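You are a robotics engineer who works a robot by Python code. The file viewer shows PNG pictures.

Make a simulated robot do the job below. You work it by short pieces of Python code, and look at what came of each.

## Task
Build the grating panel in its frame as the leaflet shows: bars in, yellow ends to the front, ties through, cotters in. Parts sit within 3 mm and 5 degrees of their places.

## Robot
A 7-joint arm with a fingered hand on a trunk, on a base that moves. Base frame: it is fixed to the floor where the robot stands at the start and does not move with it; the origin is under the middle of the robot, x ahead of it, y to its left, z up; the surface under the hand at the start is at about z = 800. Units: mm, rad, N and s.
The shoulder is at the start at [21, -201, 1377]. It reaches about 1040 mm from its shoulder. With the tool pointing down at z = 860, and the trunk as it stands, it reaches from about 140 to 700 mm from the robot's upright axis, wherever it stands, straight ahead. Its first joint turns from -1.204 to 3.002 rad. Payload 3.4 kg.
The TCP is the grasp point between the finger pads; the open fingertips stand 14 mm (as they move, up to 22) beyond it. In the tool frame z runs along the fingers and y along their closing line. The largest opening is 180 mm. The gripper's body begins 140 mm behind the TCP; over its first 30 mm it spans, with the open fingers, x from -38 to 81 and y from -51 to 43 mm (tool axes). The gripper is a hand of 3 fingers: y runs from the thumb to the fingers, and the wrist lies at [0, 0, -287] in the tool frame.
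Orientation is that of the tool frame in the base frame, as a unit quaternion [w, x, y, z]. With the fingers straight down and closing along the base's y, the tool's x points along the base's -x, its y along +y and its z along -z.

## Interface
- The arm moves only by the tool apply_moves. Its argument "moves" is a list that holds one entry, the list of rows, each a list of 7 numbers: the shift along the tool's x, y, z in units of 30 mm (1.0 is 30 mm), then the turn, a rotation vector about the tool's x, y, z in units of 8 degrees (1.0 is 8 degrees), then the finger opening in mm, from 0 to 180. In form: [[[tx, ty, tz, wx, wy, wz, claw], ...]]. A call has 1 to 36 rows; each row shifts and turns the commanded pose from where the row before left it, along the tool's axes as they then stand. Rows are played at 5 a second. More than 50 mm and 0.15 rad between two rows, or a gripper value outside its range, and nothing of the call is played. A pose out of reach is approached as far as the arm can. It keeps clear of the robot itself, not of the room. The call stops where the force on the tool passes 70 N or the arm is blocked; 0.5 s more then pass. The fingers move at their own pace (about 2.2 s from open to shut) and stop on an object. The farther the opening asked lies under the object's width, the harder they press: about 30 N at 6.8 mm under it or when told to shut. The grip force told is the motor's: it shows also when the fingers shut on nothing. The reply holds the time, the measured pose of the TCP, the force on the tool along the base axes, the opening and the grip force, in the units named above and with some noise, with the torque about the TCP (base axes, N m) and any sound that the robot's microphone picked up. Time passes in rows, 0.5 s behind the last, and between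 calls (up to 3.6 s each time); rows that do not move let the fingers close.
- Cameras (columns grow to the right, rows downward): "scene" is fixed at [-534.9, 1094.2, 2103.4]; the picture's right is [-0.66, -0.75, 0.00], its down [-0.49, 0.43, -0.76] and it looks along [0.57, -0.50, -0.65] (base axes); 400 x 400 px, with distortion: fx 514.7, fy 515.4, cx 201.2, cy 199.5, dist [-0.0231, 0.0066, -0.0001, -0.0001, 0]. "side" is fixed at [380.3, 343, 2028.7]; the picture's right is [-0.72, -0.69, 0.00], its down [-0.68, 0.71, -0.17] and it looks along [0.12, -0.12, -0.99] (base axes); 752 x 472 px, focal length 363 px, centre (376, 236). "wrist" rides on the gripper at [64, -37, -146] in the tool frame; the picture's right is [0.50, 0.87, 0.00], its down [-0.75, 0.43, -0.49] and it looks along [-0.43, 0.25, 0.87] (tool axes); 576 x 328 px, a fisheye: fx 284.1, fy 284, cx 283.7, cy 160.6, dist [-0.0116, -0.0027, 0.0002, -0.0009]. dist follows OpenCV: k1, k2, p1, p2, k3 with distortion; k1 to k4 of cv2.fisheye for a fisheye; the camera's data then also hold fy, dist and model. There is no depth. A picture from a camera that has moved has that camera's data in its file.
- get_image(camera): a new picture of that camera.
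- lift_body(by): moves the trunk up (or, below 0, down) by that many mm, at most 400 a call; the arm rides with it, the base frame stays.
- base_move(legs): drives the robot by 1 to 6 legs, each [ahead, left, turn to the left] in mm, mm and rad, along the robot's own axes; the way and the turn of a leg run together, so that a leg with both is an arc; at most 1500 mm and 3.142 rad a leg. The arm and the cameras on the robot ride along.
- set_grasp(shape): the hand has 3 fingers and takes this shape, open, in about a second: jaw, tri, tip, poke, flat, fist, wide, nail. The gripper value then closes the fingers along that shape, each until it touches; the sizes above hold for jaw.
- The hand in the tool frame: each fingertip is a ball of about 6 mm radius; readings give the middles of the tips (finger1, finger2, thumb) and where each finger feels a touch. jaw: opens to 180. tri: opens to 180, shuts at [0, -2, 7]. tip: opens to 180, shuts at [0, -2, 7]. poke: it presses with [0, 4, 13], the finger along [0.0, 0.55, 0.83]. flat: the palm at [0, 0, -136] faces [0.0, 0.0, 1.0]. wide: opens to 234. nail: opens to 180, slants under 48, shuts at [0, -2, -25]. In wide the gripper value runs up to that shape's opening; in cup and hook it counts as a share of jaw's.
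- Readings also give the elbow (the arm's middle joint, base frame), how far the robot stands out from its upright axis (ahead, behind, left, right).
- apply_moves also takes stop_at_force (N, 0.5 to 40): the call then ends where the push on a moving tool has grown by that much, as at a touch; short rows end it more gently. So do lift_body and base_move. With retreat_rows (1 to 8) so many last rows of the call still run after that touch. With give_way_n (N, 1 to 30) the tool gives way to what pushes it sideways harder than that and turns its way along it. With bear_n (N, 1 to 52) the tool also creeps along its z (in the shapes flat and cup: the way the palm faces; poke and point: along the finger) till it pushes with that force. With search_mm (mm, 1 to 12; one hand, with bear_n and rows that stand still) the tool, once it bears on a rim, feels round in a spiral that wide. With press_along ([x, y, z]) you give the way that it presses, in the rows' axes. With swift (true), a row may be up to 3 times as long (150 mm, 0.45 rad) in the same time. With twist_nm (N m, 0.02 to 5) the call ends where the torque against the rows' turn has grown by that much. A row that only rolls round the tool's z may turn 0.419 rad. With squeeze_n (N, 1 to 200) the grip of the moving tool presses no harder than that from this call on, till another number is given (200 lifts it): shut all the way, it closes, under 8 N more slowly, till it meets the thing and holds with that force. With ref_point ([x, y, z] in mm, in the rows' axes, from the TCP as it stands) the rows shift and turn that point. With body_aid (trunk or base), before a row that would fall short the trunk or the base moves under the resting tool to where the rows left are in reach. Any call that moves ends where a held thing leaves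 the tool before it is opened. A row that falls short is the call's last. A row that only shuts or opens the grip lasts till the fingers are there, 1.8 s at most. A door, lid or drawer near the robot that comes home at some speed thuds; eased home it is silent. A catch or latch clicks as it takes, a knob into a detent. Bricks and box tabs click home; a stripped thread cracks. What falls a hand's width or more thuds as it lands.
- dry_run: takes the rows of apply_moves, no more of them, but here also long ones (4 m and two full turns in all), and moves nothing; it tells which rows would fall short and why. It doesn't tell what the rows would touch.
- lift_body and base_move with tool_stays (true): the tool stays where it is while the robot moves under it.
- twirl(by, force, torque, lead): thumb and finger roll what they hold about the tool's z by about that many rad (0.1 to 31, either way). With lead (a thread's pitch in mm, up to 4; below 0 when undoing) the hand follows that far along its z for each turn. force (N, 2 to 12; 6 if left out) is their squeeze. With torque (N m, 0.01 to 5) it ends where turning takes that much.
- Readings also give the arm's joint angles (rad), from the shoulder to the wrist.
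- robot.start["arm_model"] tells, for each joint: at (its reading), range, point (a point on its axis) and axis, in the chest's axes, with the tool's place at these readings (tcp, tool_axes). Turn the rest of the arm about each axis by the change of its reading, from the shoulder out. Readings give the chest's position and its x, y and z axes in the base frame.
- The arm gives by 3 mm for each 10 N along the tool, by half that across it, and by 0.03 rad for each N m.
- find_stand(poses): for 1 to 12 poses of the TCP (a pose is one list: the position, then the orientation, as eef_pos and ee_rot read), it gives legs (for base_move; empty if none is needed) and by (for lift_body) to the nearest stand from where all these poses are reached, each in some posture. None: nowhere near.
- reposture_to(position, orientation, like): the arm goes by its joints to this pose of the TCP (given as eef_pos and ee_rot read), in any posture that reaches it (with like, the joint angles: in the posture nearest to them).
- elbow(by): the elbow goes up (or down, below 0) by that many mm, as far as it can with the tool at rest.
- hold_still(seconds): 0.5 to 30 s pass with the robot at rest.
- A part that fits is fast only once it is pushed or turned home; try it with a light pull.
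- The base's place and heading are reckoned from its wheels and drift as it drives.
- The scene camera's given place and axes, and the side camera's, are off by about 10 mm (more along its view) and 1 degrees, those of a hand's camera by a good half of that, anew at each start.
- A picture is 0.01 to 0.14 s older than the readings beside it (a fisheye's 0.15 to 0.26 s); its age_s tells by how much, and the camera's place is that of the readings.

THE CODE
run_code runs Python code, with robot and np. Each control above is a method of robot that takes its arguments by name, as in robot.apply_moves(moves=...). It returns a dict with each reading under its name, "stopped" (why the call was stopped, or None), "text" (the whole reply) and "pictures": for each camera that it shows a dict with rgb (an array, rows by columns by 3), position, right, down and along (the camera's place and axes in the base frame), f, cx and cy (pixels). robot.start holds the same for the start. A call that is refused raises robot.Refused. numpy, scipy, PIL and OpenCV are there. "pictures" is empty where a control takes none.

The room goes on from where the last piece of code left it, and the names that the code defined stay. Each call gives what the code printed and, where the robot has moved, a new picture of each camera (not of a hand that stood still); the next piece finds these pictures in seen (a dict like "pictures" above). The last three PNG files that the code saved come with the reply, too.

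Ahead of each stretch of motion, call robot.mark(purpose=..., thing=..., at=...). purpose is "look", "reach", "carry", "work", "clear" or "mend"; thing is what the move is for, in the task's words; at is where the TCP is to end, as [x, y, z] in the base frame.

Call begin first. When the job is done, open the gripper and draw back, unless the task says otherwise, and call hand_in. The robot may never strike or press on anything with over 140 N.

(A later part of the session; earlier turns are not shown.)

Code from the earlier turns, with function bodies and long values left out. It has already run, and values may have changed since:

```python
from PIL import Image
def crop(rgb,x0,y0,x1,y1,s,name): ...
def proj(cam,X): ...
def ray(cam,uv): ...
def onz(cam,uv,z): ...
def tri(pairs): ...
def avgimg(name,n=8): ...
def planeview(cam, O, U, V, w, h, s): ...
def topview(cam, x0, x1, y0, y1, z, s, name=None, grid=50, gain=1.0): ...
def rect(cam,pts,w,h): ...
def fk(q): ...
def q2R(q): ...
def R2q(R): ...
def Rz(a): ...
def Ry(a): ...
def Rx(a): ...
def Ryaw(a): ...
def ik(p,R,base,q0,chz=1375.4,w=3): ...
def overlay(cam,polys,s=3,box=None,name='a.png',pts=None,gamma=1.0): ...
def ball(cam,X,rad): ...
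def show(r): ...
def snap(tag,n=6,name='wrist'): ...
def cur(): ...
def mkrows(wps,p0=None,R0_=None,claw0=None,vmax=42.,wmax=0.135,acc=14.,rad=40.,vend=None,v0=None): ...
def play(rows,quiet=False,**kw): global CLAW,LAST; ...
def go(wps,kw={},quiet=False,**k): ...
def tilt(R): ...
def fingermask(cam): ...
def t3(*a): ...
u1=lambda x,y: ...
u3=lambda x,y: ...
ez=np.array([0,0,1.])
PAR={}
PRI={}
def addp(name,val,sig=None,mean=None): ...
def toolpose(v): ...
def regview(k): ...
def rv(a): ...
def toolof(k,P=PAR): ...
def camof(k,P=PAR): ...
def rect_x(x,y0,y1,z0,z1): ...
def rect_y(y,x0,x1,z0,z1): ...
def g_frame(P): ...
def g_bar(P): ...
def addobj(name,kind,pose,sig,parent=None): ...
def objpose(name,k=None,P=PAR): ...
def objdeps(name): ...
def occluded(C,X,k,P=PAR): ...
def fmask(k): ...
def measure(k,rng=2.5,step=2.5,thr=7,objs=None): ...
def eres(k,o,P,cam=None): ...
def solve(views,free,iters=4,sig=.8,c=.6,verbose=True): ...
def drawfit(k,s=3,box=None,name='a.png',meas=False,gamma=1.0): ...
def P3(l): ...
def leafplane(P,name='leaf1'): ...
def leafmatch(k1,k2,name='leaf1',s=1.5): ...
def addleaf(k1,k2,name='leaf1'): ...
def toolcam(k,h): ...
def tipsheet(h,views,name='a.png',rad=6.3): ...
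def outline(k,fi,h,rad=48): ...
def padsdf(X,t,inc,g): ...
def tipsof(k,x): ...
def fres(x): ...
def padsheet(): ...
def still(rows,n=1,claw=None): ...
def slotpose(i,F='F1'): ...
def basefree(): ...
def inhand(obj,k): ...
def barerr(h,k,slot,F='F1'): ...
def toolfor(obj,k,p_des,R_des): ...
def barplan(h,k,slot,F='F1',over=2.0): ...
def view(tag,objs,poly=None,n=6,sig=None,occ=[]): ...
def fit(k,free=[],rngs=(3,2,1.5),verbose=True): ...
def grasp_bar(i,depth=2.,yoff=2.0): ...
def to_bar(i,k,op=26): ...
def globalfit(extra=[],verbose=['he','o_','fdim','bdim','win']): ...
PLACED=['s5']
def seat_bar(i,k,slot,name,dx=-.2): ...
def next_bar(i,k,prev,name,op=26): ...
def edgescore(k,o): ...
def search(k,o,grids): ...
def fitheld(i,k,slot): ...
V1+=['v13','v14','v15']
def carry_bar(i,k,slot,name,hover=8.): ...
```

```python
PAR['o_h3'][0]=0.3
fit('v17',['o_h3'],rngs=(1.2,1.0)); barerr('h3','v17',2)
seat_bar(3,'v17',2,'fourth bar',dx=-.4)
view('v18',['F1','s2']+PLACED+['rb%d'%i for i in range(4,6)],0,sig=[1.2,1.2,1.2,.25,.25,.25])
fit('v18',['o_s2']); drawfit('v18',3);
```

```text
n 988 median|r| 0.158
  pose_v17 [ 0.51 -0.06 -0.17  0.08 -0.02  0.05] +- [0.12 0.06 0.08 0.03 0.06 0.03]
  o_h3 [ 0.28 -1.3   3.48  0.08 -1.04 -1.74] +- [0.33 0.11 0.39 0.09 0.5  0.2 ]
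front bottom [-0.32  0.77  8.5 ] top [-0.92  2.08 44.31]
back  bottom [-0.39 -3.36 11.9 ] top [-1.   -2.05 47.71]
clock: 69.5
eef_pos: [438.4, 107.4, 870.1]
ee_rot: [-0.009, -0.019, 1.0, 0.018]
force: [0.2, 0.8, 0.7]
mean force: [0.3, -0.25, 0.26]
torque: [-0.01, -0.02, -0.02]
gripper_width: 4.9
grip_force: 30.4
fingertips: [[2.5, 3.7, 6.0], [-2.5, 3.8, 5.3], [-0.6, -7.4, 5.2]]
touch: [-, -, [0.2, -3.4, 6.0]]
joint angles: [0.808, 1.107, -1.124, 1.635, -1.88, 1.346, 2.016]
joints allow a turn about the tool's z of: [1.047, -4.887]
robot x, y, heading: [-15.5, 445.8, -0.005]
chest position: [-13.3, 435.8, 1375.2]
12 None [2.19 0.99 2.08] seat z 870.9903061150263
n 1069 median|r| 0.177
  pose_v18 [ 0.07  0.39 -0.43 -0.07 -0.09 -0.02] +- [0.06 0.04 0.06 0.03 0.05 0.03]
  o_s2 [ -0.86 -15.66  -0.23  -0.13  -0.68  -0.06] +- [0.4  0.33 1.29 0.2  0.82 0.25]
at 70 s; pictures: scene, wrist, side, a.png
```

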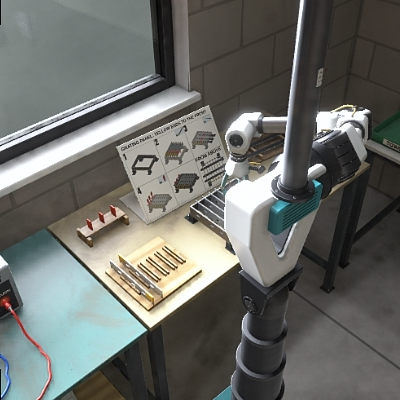

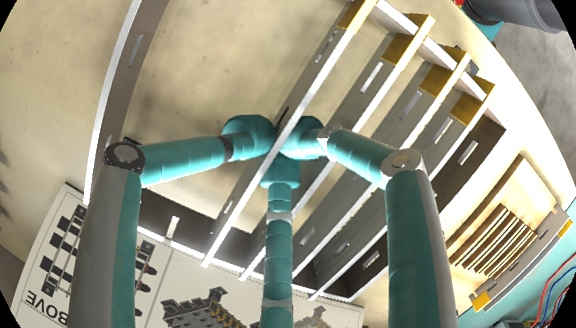

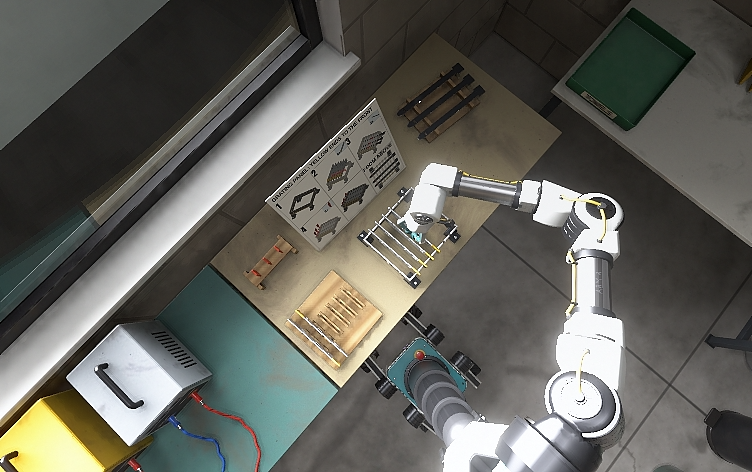

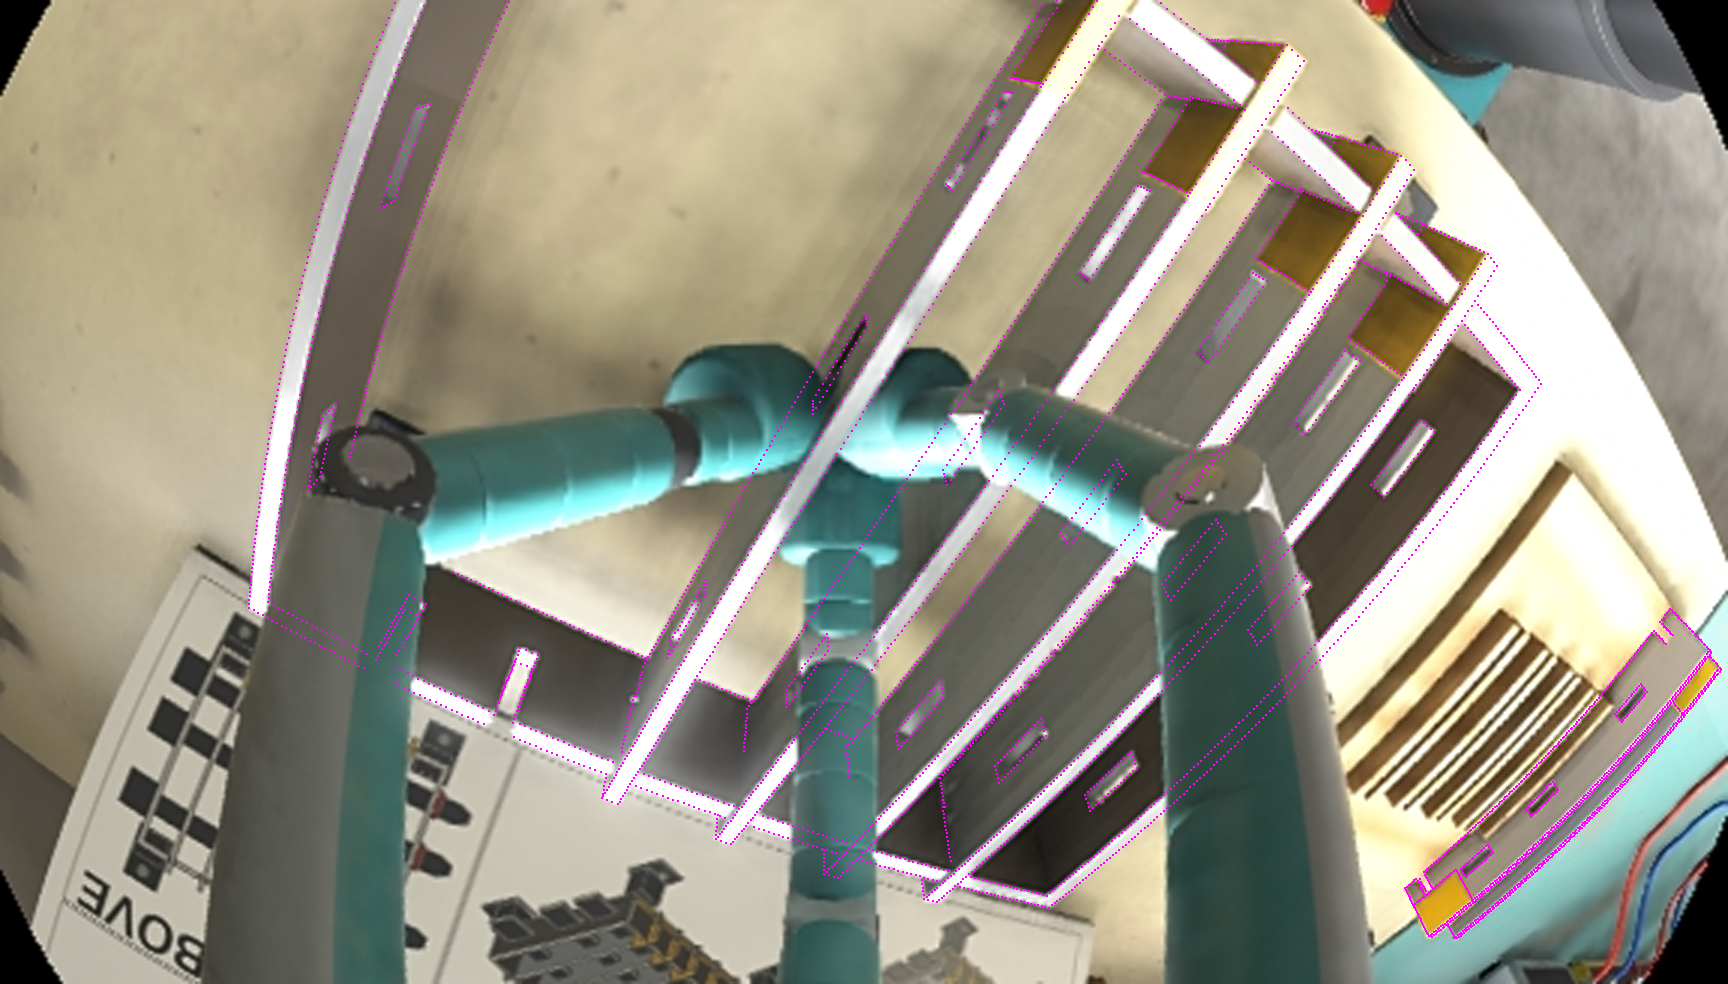

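```python
PLACED.append('s2'); V1+=['v16','v17','v18']; PRI['o_s2'][1][:]=[1,1,1,.5,.3,2]
next_bar(4,'v18','fourth bar','fifth bar')
view('v19',['F1']+PLACED+['rb%d'%i for i in range(4,6)],30)
fit('v19'); print(inhand('rb4','v19')); drawfit('v19',3);
```

```text
released [439.0, 107.1, 867.0] [438.11 108.22 868.88] 27.2
clock: 77.3
eef_pos: [426.5, 540.7, 845.4]
ee_rot: [-0.001, 1.0, 0.027, -0.002]
force: [0.1, 0.3, -1.2]
mean force: [0.02, 0.49, -0.44]
torque: [-0.01, 0.0, 0.02]
gripper_width: 27.2
grip_force: 0.0
fingertips: [[17.0, 9.7, 7.5], [-17.0, 8.9, 7.0], [-0.4, -19.6, 7.1]]
joint angles: [1.103, 0.19, -1.566, 1.396, -2.012, 1.414, -0.389]
joints allow a turn about the tool's z of: [3.84, -2.618]
robot x, y, heading: [-15.6, 445.8, -0.005]
chest position: [-12.5, 441.4, 1376.6]
29 None [-176.91   -0.23   -0.12] [424.97 540.06 845.14]
n 218 median|r| 0.138
  pose_v19 [-0.24 -0.38  1.11 -0.05 -0.02  0.06] +- [0.25 0.06 0.28 0.05 0.12 0.04]
[ 1.43 -2.01  0.59  0.28  0.28 -0.03]
at 77 s; pictures: scene, wrist, side, a.png
```

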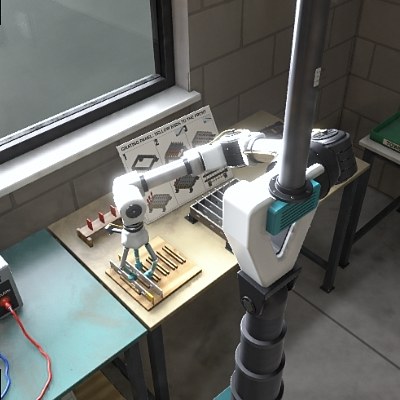

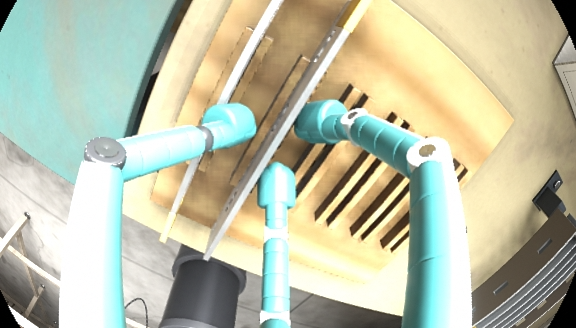

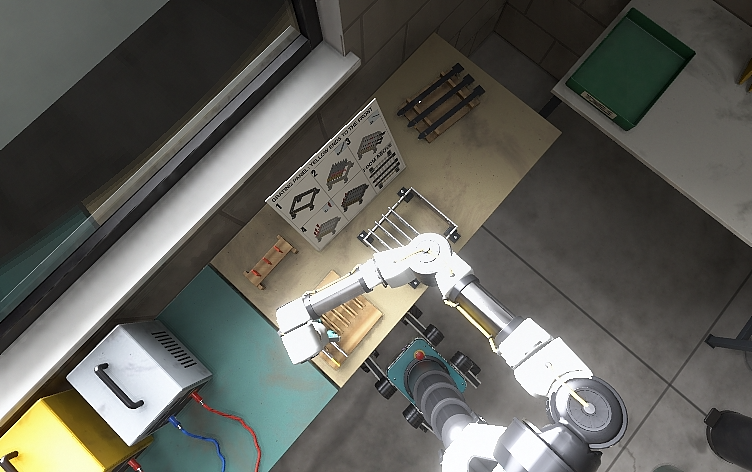

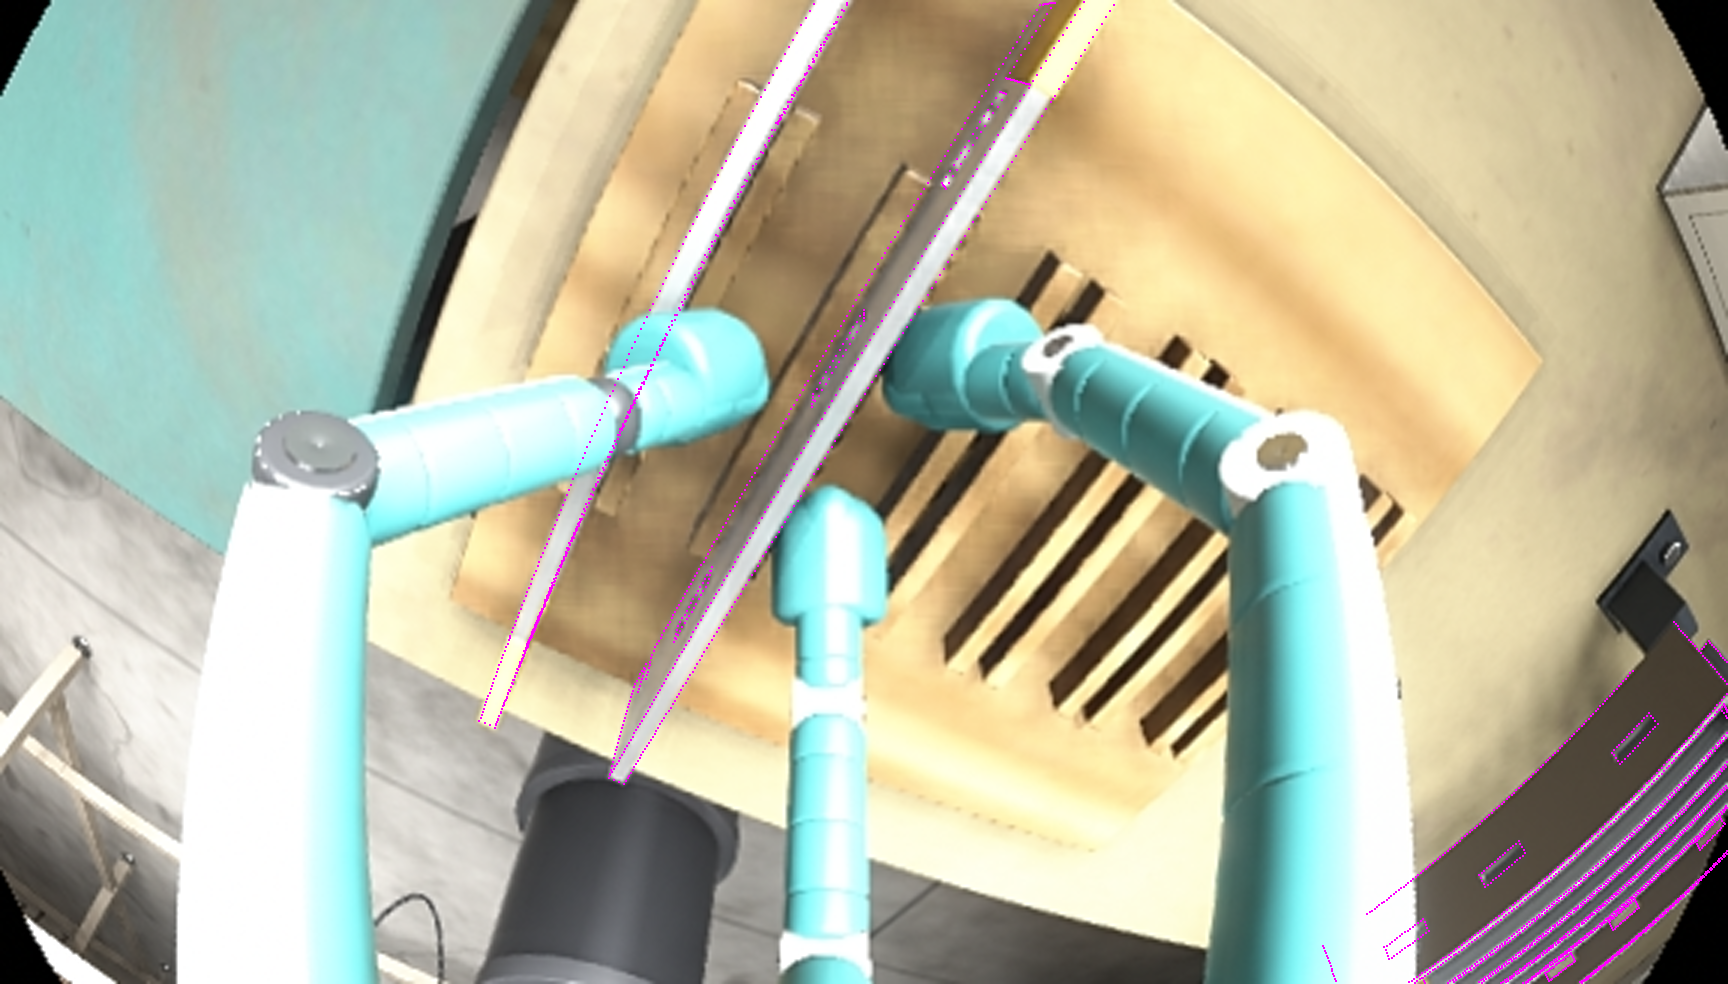

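```python
def carry_bar(i,k,slot,name,hover=7.):
    ih=inhand('rb%d'%i,k); dz=max(0,2.1-ih[2]); dz=dz if dz>.6 else 0; ih[2]+=dz
    p0,R0_=toolof(k); p0=p0-dz*ez
    robot.mark(purpose='reach',thing=name,at=p0.tolist())
    r=play(([[0,0,dz/30,0,0,0,18]] if dz else [])+[[0,0,0,0,0,0,0]],quiet=True); print('grip',r['gripper_width'],r['grip_force'],r['force'],r.get('touch'))
    assert 1.5<r['gripper_width']<10
    sp,yw=slotpose(slot); Rh=Ryaw(yw-1); hov=sp+Rz(yw)@np.array([-ih[0]-.4,1.5,36-ih[2]+hover])
    y0=tilt(R0_)[0]%360
    w=[(p0+[0,0,22],None,0,10),(p0+[0,0,92],None,0,30)]
    if 90<y0<270: w+=[((p0+hov)/2*[1,1,0]+[0,0,942],Ryaw((y0+yw)/2),0)]
    w+=[(hov+[0,0,22],Rh,0),(hov,Rh,0,14)]
    rows,poses=mkrows(w,p0,R0_,0,vmax=42,wmax=.146,acc=11,rad=28)
    print(len(rows),hov); assert len(rows)<=34
    robot.mark(purpose='carry',thing=name,at=hov.tolist())
    r=play(still(rows,2)); print(r['stopped'],tilt(cur()[1]))
    addobj('h%d'%i,'bar',[ih[0],-1.0,ih[2]-.2,0,0,-1],[.8,2,.6,3,1.5,5],'tool')
def fitheld(i,k,slot):
    o='h%d'%i; PAR['o_'+o][:]=PRI['o_'+o][0]
    search(k,o,{3:np.arange(-6,6.1,.5),1:np.arange(-2,2.1,.5),5:[-3,-1.5,0,1.5,3]})
    PAR['o_'+o][0]-=.6; PRI['o_'+o][1][[0,4]]=[1.2,3]
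    fit(k,['o_'+o],rngs=(2,1.5,1.2)); barerr(o,k,slot)
    a=drawfit(k,7,(190,130,300,280),None,meas=True); b=drawfit(k,7,(265,0,405,150),None,meas=True); Image.fromarray(np.hstack([a,b])).save('a.png')
carry_bar(4,'v19',1,'fifth bar')
view('v20',['F1','h4']+PLACED+['rb5'],0)
fit('v20',verbose=False); fitheld(4,'v20',1)
```

```text
grip 4.2 30.0 [-0.1, 0.2, 0.4] [None, None, [0.4, -3.6, 6.3]]
30 [438.68  75.69 915.36]
clock: 85.5
eef_pos: [439.6, 76.2, 912.9]
ee_rot: [0.002, -0.012, 1.0, 0.002]
force: [-0.3, -0.1, -2.4]
mean force: [0.26, 0.06, -2.6]
torque: [0.01, 0.0, -0.02]
gripper_width: 4.2
grip_force: 29.5
fingertips: [[2.5, 5.0, 5.6], [-3.6, 4.9, 5.6], [-0.2, -5.4, 5.2]]
touch: [-, -, [-0.1, -2.3, 4.9]]
joint angles: [0.848, 1.187, -1.096, 1.686, -1.854, 1.393, 2.004]
joints allow a turn about the tool's z of: [1.047, -4.887]
robot x, y, heading: [-15.6, 445.8, -0.005]
chest position: [-13.0, 435.6, 1377.1]
None [ 1.37 -0.23  0.23]
search (np.float64(1540.430606825888), array([ 1.43,  0.5 ,  1.9 , -1.5 ,  0.  , -2.5 ])) median 904.3061250374625
n 1052 median|r| 0.173
  pose_v20 [ 0.09  0.53  0.27 -0.03 -0.04 -0.02] +- [0.12 0.06 0.09 0.03 0.06 0.03]
  o_h4 [ 0.65  0.25  2.08 -1.8  -0.71 -2.54] +- [0.37 0.15 0.56 0.1  0.49 0.21]
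front bottom [-0.    4.83  3.76] top [-0.53  6.25 39.57]
back  bottom [-0.19 -3.08  6.92] top [-0.72 -1.66 42.73]
at 86 s; pictures: scene, wrist, side, a.png
```

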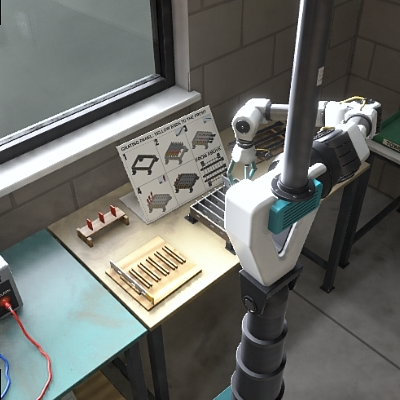

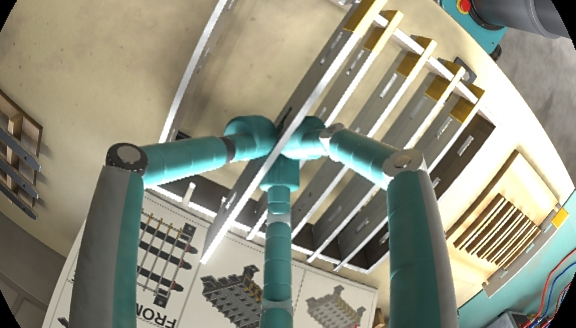

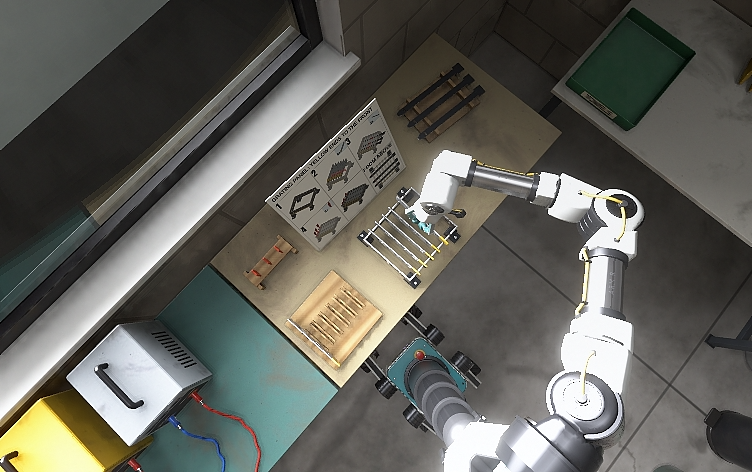

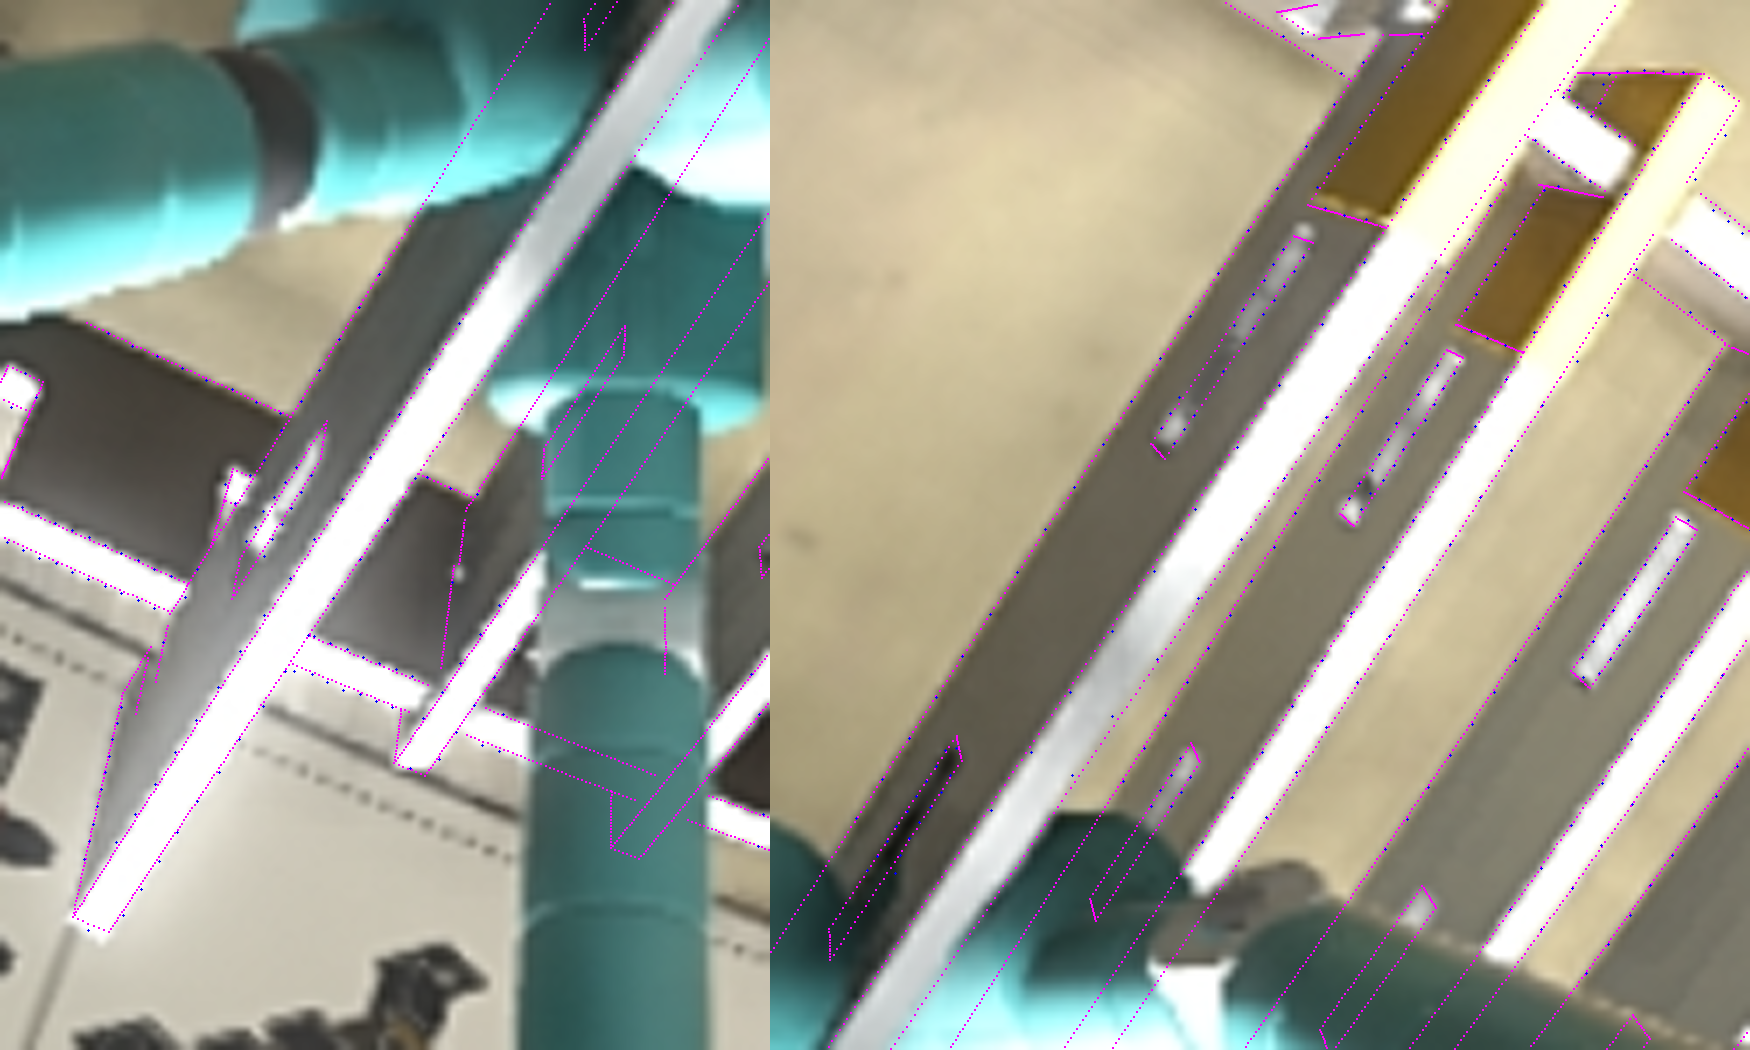

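```python
PAR['o_h4'][0]=-0.3
fit('v20',['o_h4'],rngs=(1.0,1.0)); barerr('h4','v20',1)
def seat_bar(i,k,slot,name,dx=-.2):
    h='h%d'%i; sp,yw=slotpose(slot); Rd=Rz(yw); sp=sp+Rd[:,0]*dx; tp,tR=toolof(k); ztop=objpose(h,k)[0][2]-sp[2]
    a,Ra=toolfor(h,k,sp+ez*38.5,Rd); b,_=toolfor(h,k,sp-ez*2.5,Rd)
    rows,poses=mkrows([(a,Ra,0,3.8),(b,Ra,0)],tp,tR,0,vmax=4.8,wmax=.03,acc=2.5,rad=2.5,vend=2)
    robot.mark(purpose='carry',thing=name,at=b.tolist())
    r=play(still(rows,2),stop_at_force=14); print(len(rows),r['stopped'],tilt(cur()[1]),'seat z',b[2]+2.5)
    addobj('s%d'%slot,'bar',[0,(slot-2.5)*PAR['fdim'][4],0,0,0,0],[2,2,10,1,5,3],'F1')
seat_bar(4,'v20',1,'fifth bar',dx=-.3)
view('v21',['F1','s1']+PLACED+['rb5'],0,sig=[1.2,1.2,1.2,.25,.25,.25])
fit('v21',['o_s1']); drawfit('v21',3);
```

```text
n 1062 median|r| 0.176
  pose_v20 [ 0.08  0.53  0.26 -0.03 -0.05 -0.02] +- [0.12 0.06 0.09 0.03 0.06 0.03]
  o_h4 [-0.3   0.25  2.23 -1.82 -0.71 -2.6 ] +- [0.34 0.15 0.56 0.1  0.49 0.21]
n 1062 median|r| 0.177
  pose_v20 [ 0.08  0.53  0.26 -0.03 -0.05 -0.02] +- [0.12 0.06 0.09 0.03 0.06 0.03]
  o_h4 [-0.29  0.25  2.23 -1.83 -0.73 -2.6 ] +- [0.34 0.15 0.56 0.1  0.48 0.21]
front bottom [-0.93  4.85  3.87] top [-1.48  6.3  39.67]
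back  bottom [-1.13 -3.16  7.1 ] top [-1.67 -1.71 42.91]
clock: 88.5
eef_pos: [441.0, 74.2, 869.5]
ee_rot: [-0.006, -0.03, 0.999, 0.022]
force: [-0.9, 0.8, -2.0]
mean force: [-0.64, 1.04, -1.87]
torque: [0.03, -0.01, 0.0]
gripper_width: 4.5
grip_force: 29.8
fingertips: [[2.5, 5.0, 5.6], [-3.6, 4.9, 5.6], [-0.2, -5.4, 5.2]]
touch: [-, -, [-0.5, -2.0, 5.5]]
joint angles: [0.822, 1.154, -1.15, 1.583, -1.824, 1.3, 1.902]
joints allow a turn about the tool's z of: [1.047, -4.887]
robot x, y, heading: [-15.6, 445.8, -0.005]
chest position: [-14.4, 435.8, 1377.3]
12 None [3.45 0.61 2.54] seat z 872.2144732877723
n 1107 median|r| 0.196
  pose_v21 [-0.07  0.62  0.1   0.03 -0.01  0.04] +- [0.07 0.05 0.07 0.03 0.05 0.03]
  o_s1 [ -0.27 -48.2   -0.03  -0.19  -0.65   0.18] +- [0.43 0.39 1.32 0.22 0.83 0.26]
at 89 s; pictures: scene, wrist, side, a.png
```

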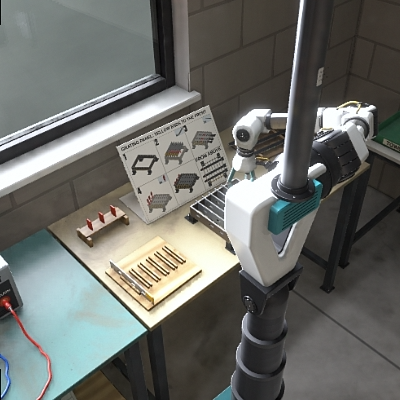

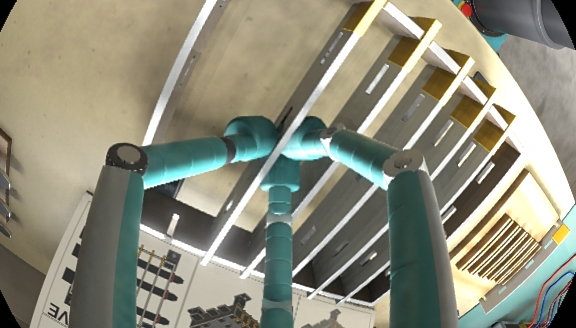

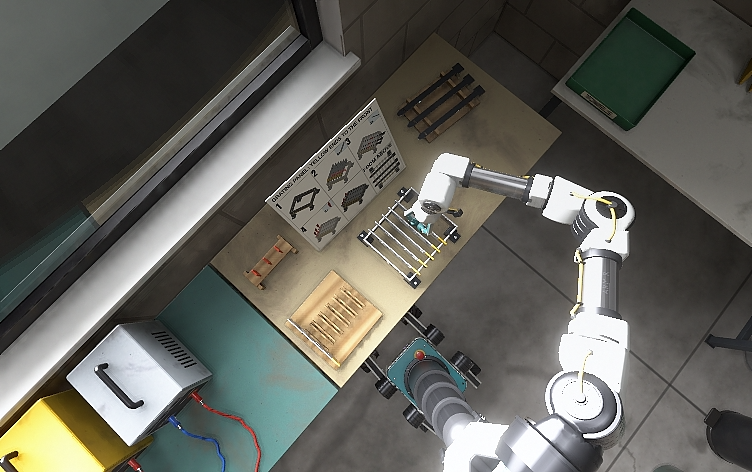

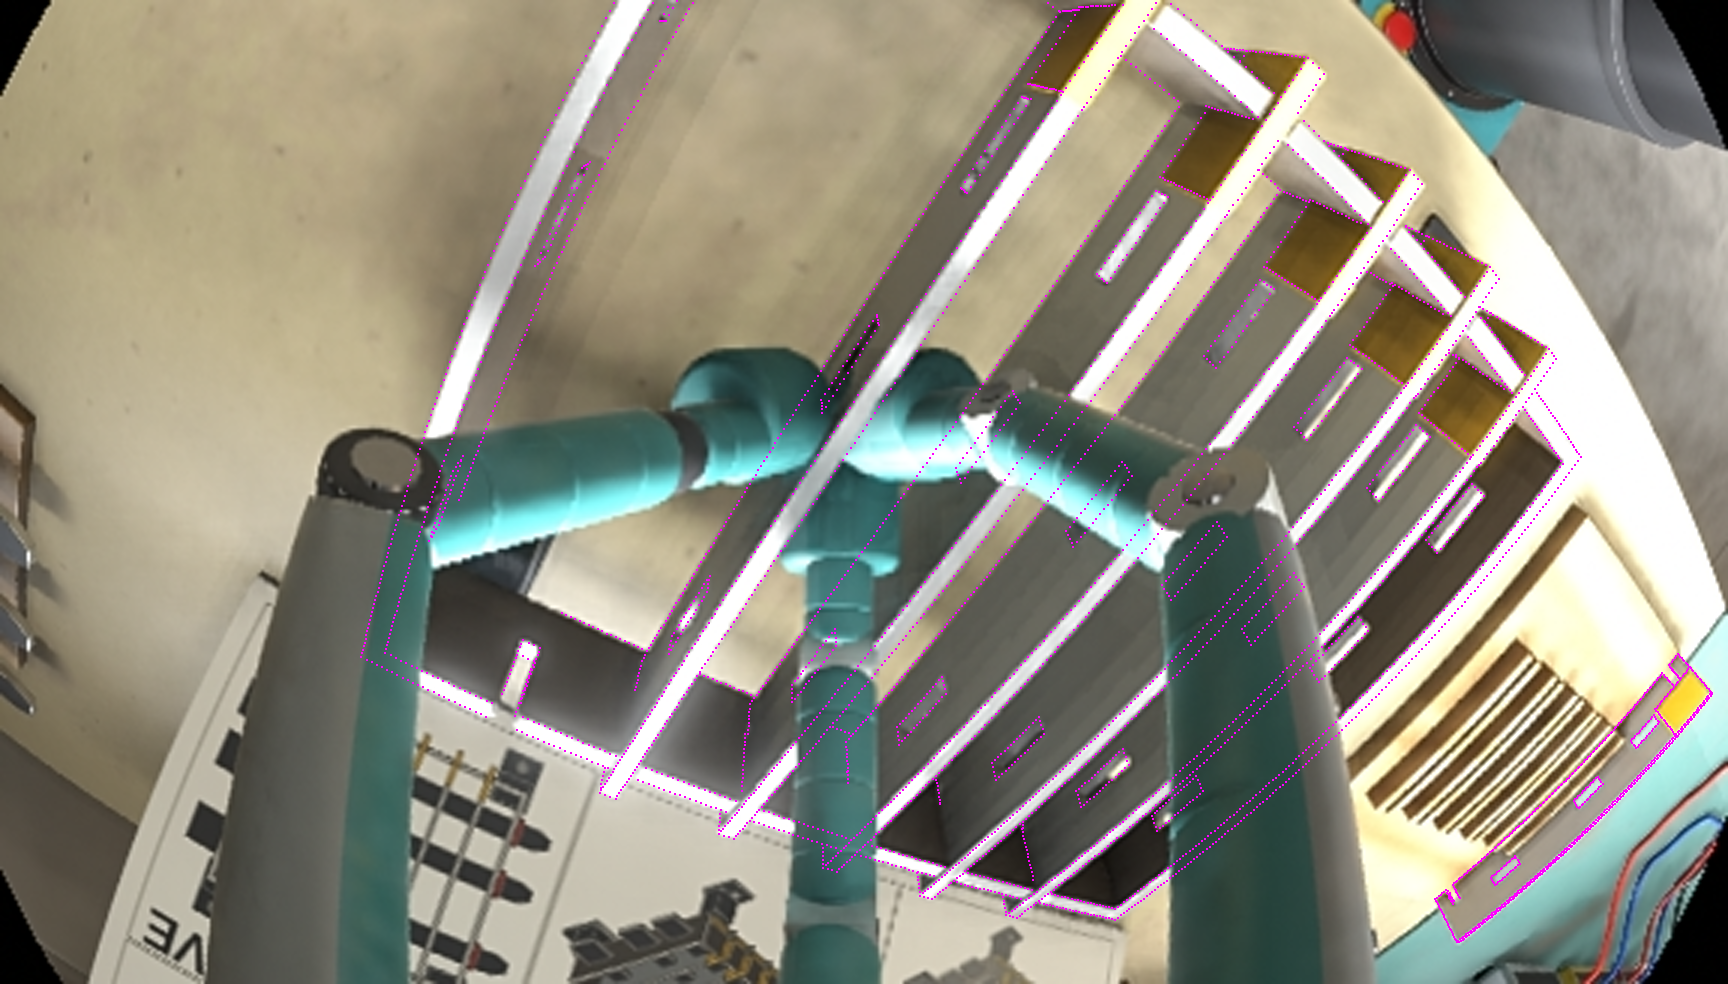

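```python
PLACED.append('s1'); V1+=['v19','v20','v21']; PRI['o_s1'][1][:]=[1,1,2,.5,1,2]
next_bar(5,'v21','fifth bar','sixth bar')
view('v22',['F1']+PLACED+['rb5'],30)
fit('v22'); print(inhand('rb5','v22')); drawfit('v22',3);
```

```text
released [440.9, 73.5, 869.0] [440.93  73.74 870.61] 28.5
clock: 94.6
eef_pos: [422.2, 580.0, 843.3]
ee_rot: [0.0, -0.03, 1.0, -0.001]
force: [0.0, 0.0, -0.4]
mean force: [0.27, 0.21, -0.16]
torque: [0.0, 0.03, 0.01]
gripper_width: 28.4
grip_force: 0.0
fingertips: [[16.3, 9.7, 6.9], [-16.8, 9.8, 7.7], [0.2, -20.0, 7.2]]
joint angles: [0.934, 0.087, -1.333, 1.337, -2.231, 1.571, 2.679]
joints allow a turn about the tool's z of: [0.698, -5.76]
robot x, y, heading: [-15.6, 445.7, -0.005]
chest position: [-11.4, 442.7, 1375.4]
20 None [ 3.44  0.   -0.11] [422.37 579.95 845.04]
n 113 median|r| 0.268
  pose_v22 [-0.76  0.45  0.04  0.05  0.02 -0.04] +- [0.33 0.14 0.63 0.12 0.15 0.06]
[ 1.25 -2.09  4.11  0.03 -0.03  1.3 ]
at 95 s; pictures: scene, wrist, side, a.png
```

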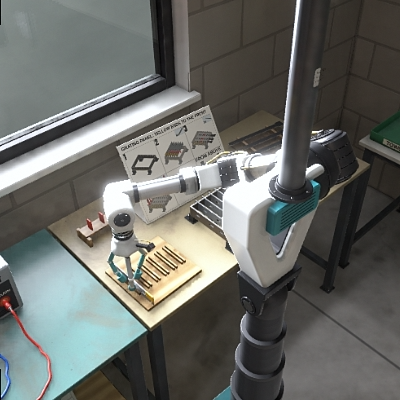

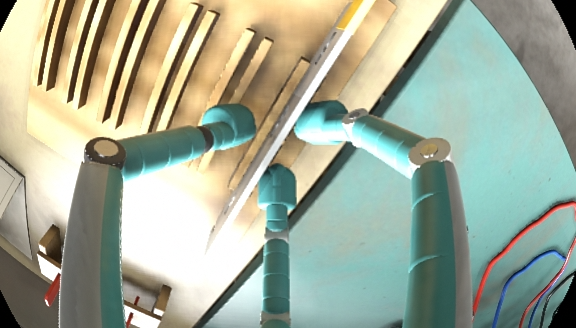

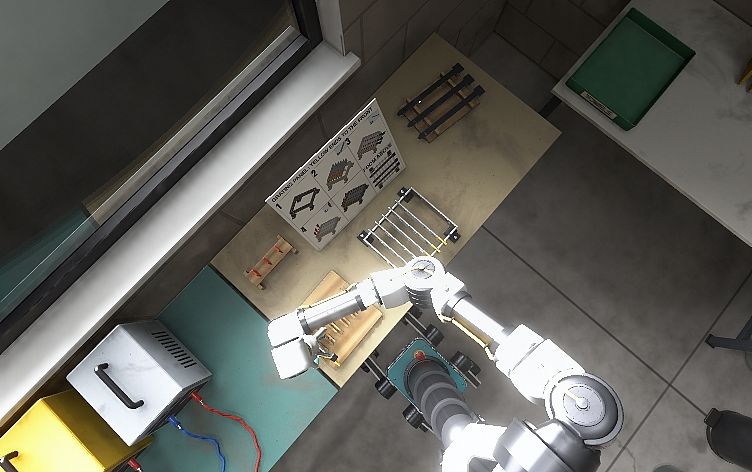

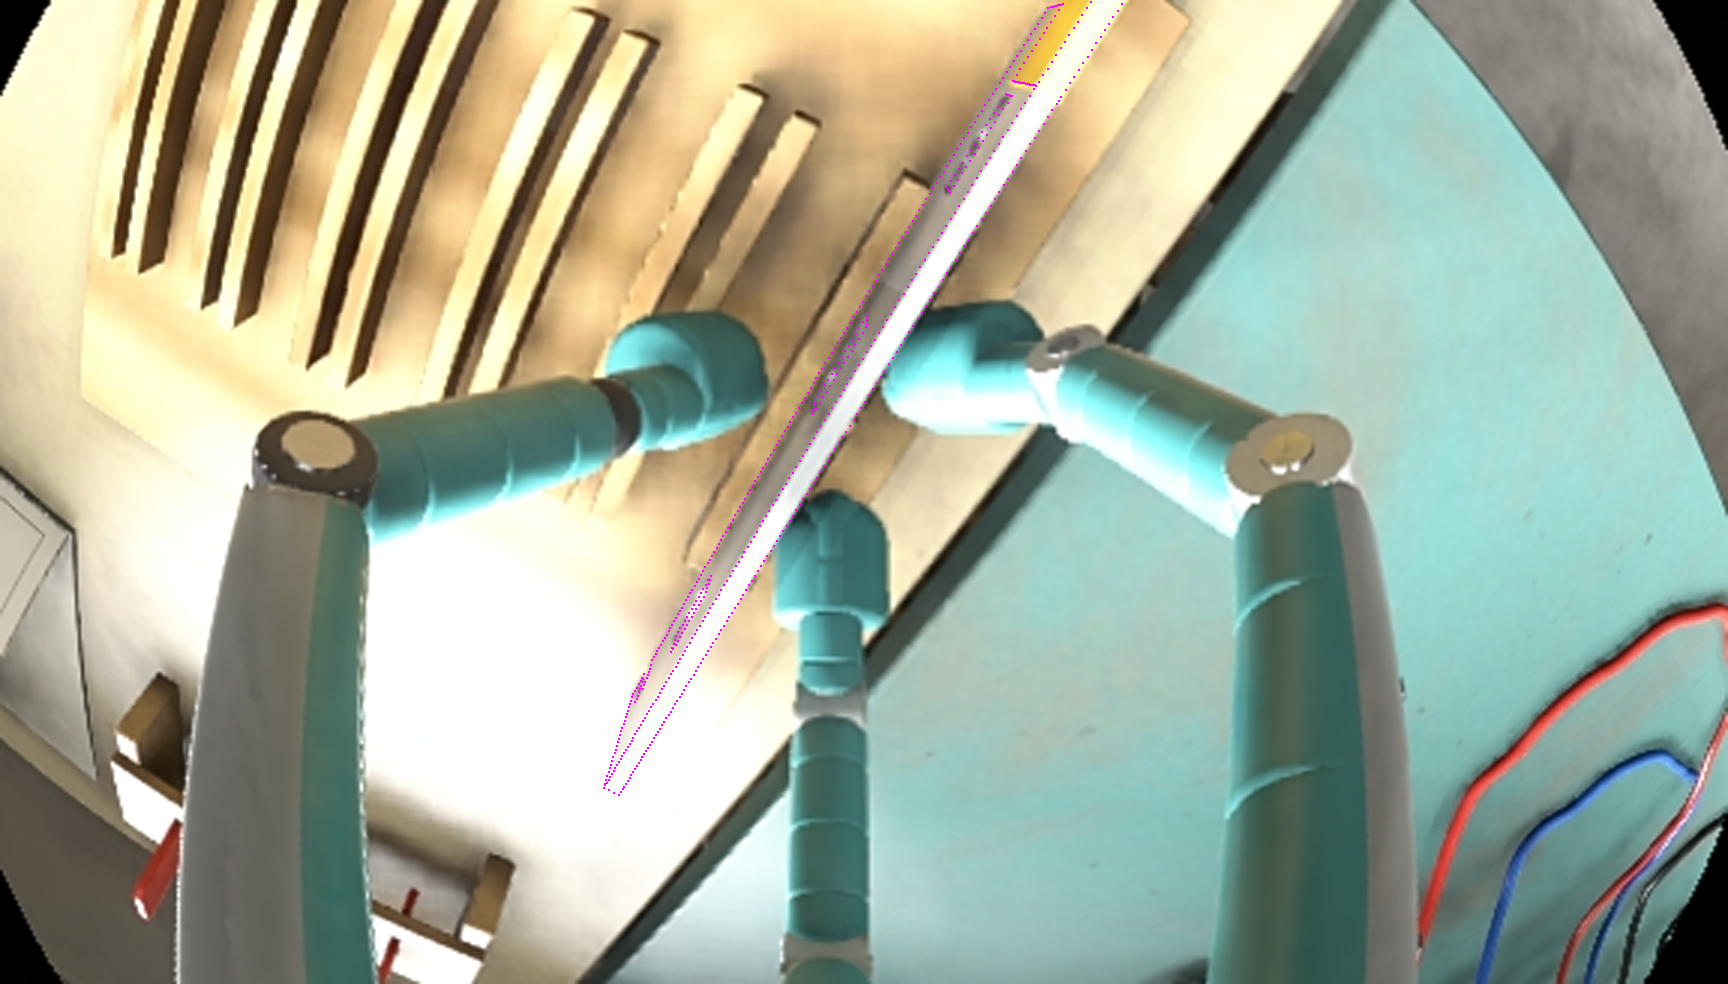

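```python
carry_bar(5,'v22',0,'sixth bar',hover=9)
view('v23',['F1','h5']+PLACED,0)
fit('v23',['o_s1'],verbose=True); fitheld(5,'v23',0)
```

```text
grip 7.0 20.8 [-0.2, 1.8, -0.1] [None, [-4.8, -1.0, 8.6], [1.0, -5.1, 7.5]]
21 [439.92  43.79 915.39]
clock: 101.0
eef_pos: [442.8, 43.1, 916.2]
ee_rot: [0.001, -0.008, 1.0, -0.002]
force: [-0.3, -0.1, -2.5]
mean force: [-0.16, 0.18, -2.78]
torque: [0.02, -0.02, 0.03]
gripper_width: 7.4
grip_force: 30.1
fingertips: [[2.9, 2.3, 4.5], [0.4, 3.6, 6.3], [-0.3, -6.8, 5.0]]
touch: [-, -, [-0.4, -4.2, 4.8]]
joint angles: [0.841, 1.222, -1.082, 1.639, -1.829, 1.381, 1.932]
joints allow a turn about the tool's z of: [1.047, -4.887]
robot x, y, heading: [-15.6, 445.8, -0.005]
chest position: [-13.2, 435.4, 1376.4]
None [ 0.92 -0.11 -0.23]
n 1017 median|r| 0.194
  pose_v23 [-0.45  0.79  0.56  0.06 -0.18  0.09] +- [0.14 0.08 0.14 0.06 0.07 0.04]
  o_s1 [ -0.1  -48.41   0.06   0.01  -0.26   0.23] +- [0.43 0.3  0.85 0.19 0.54 0.31]
search (np.float64(1438.4138243601617), array([ 1.25, -1.  ,  3.91,  6.  ,  0.  , -2.5 ])) median 875.1239293411427
n 1048 median|r| 0.169
  pose_v23 [-0.48  0.8   0.55  0.06 -0.19  0.09] +- [0.12 0.07 0.14 0.05 0.06 0.04]
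  o_h5 [ 0.55 -1.32  3.9   5.99  0.38 -2.04] +- [0.37 0.12 0.57 0.08 0.51 0.2 ]
front bottom [  1.05 -10.     9.98] top [ 1.   -8.65 45.79]
back  bottom [0.3  6.99 9.61] top [ 0.25  8.33 45.43]
at 101 s; pictures: scene, wrist, side, a.png
```

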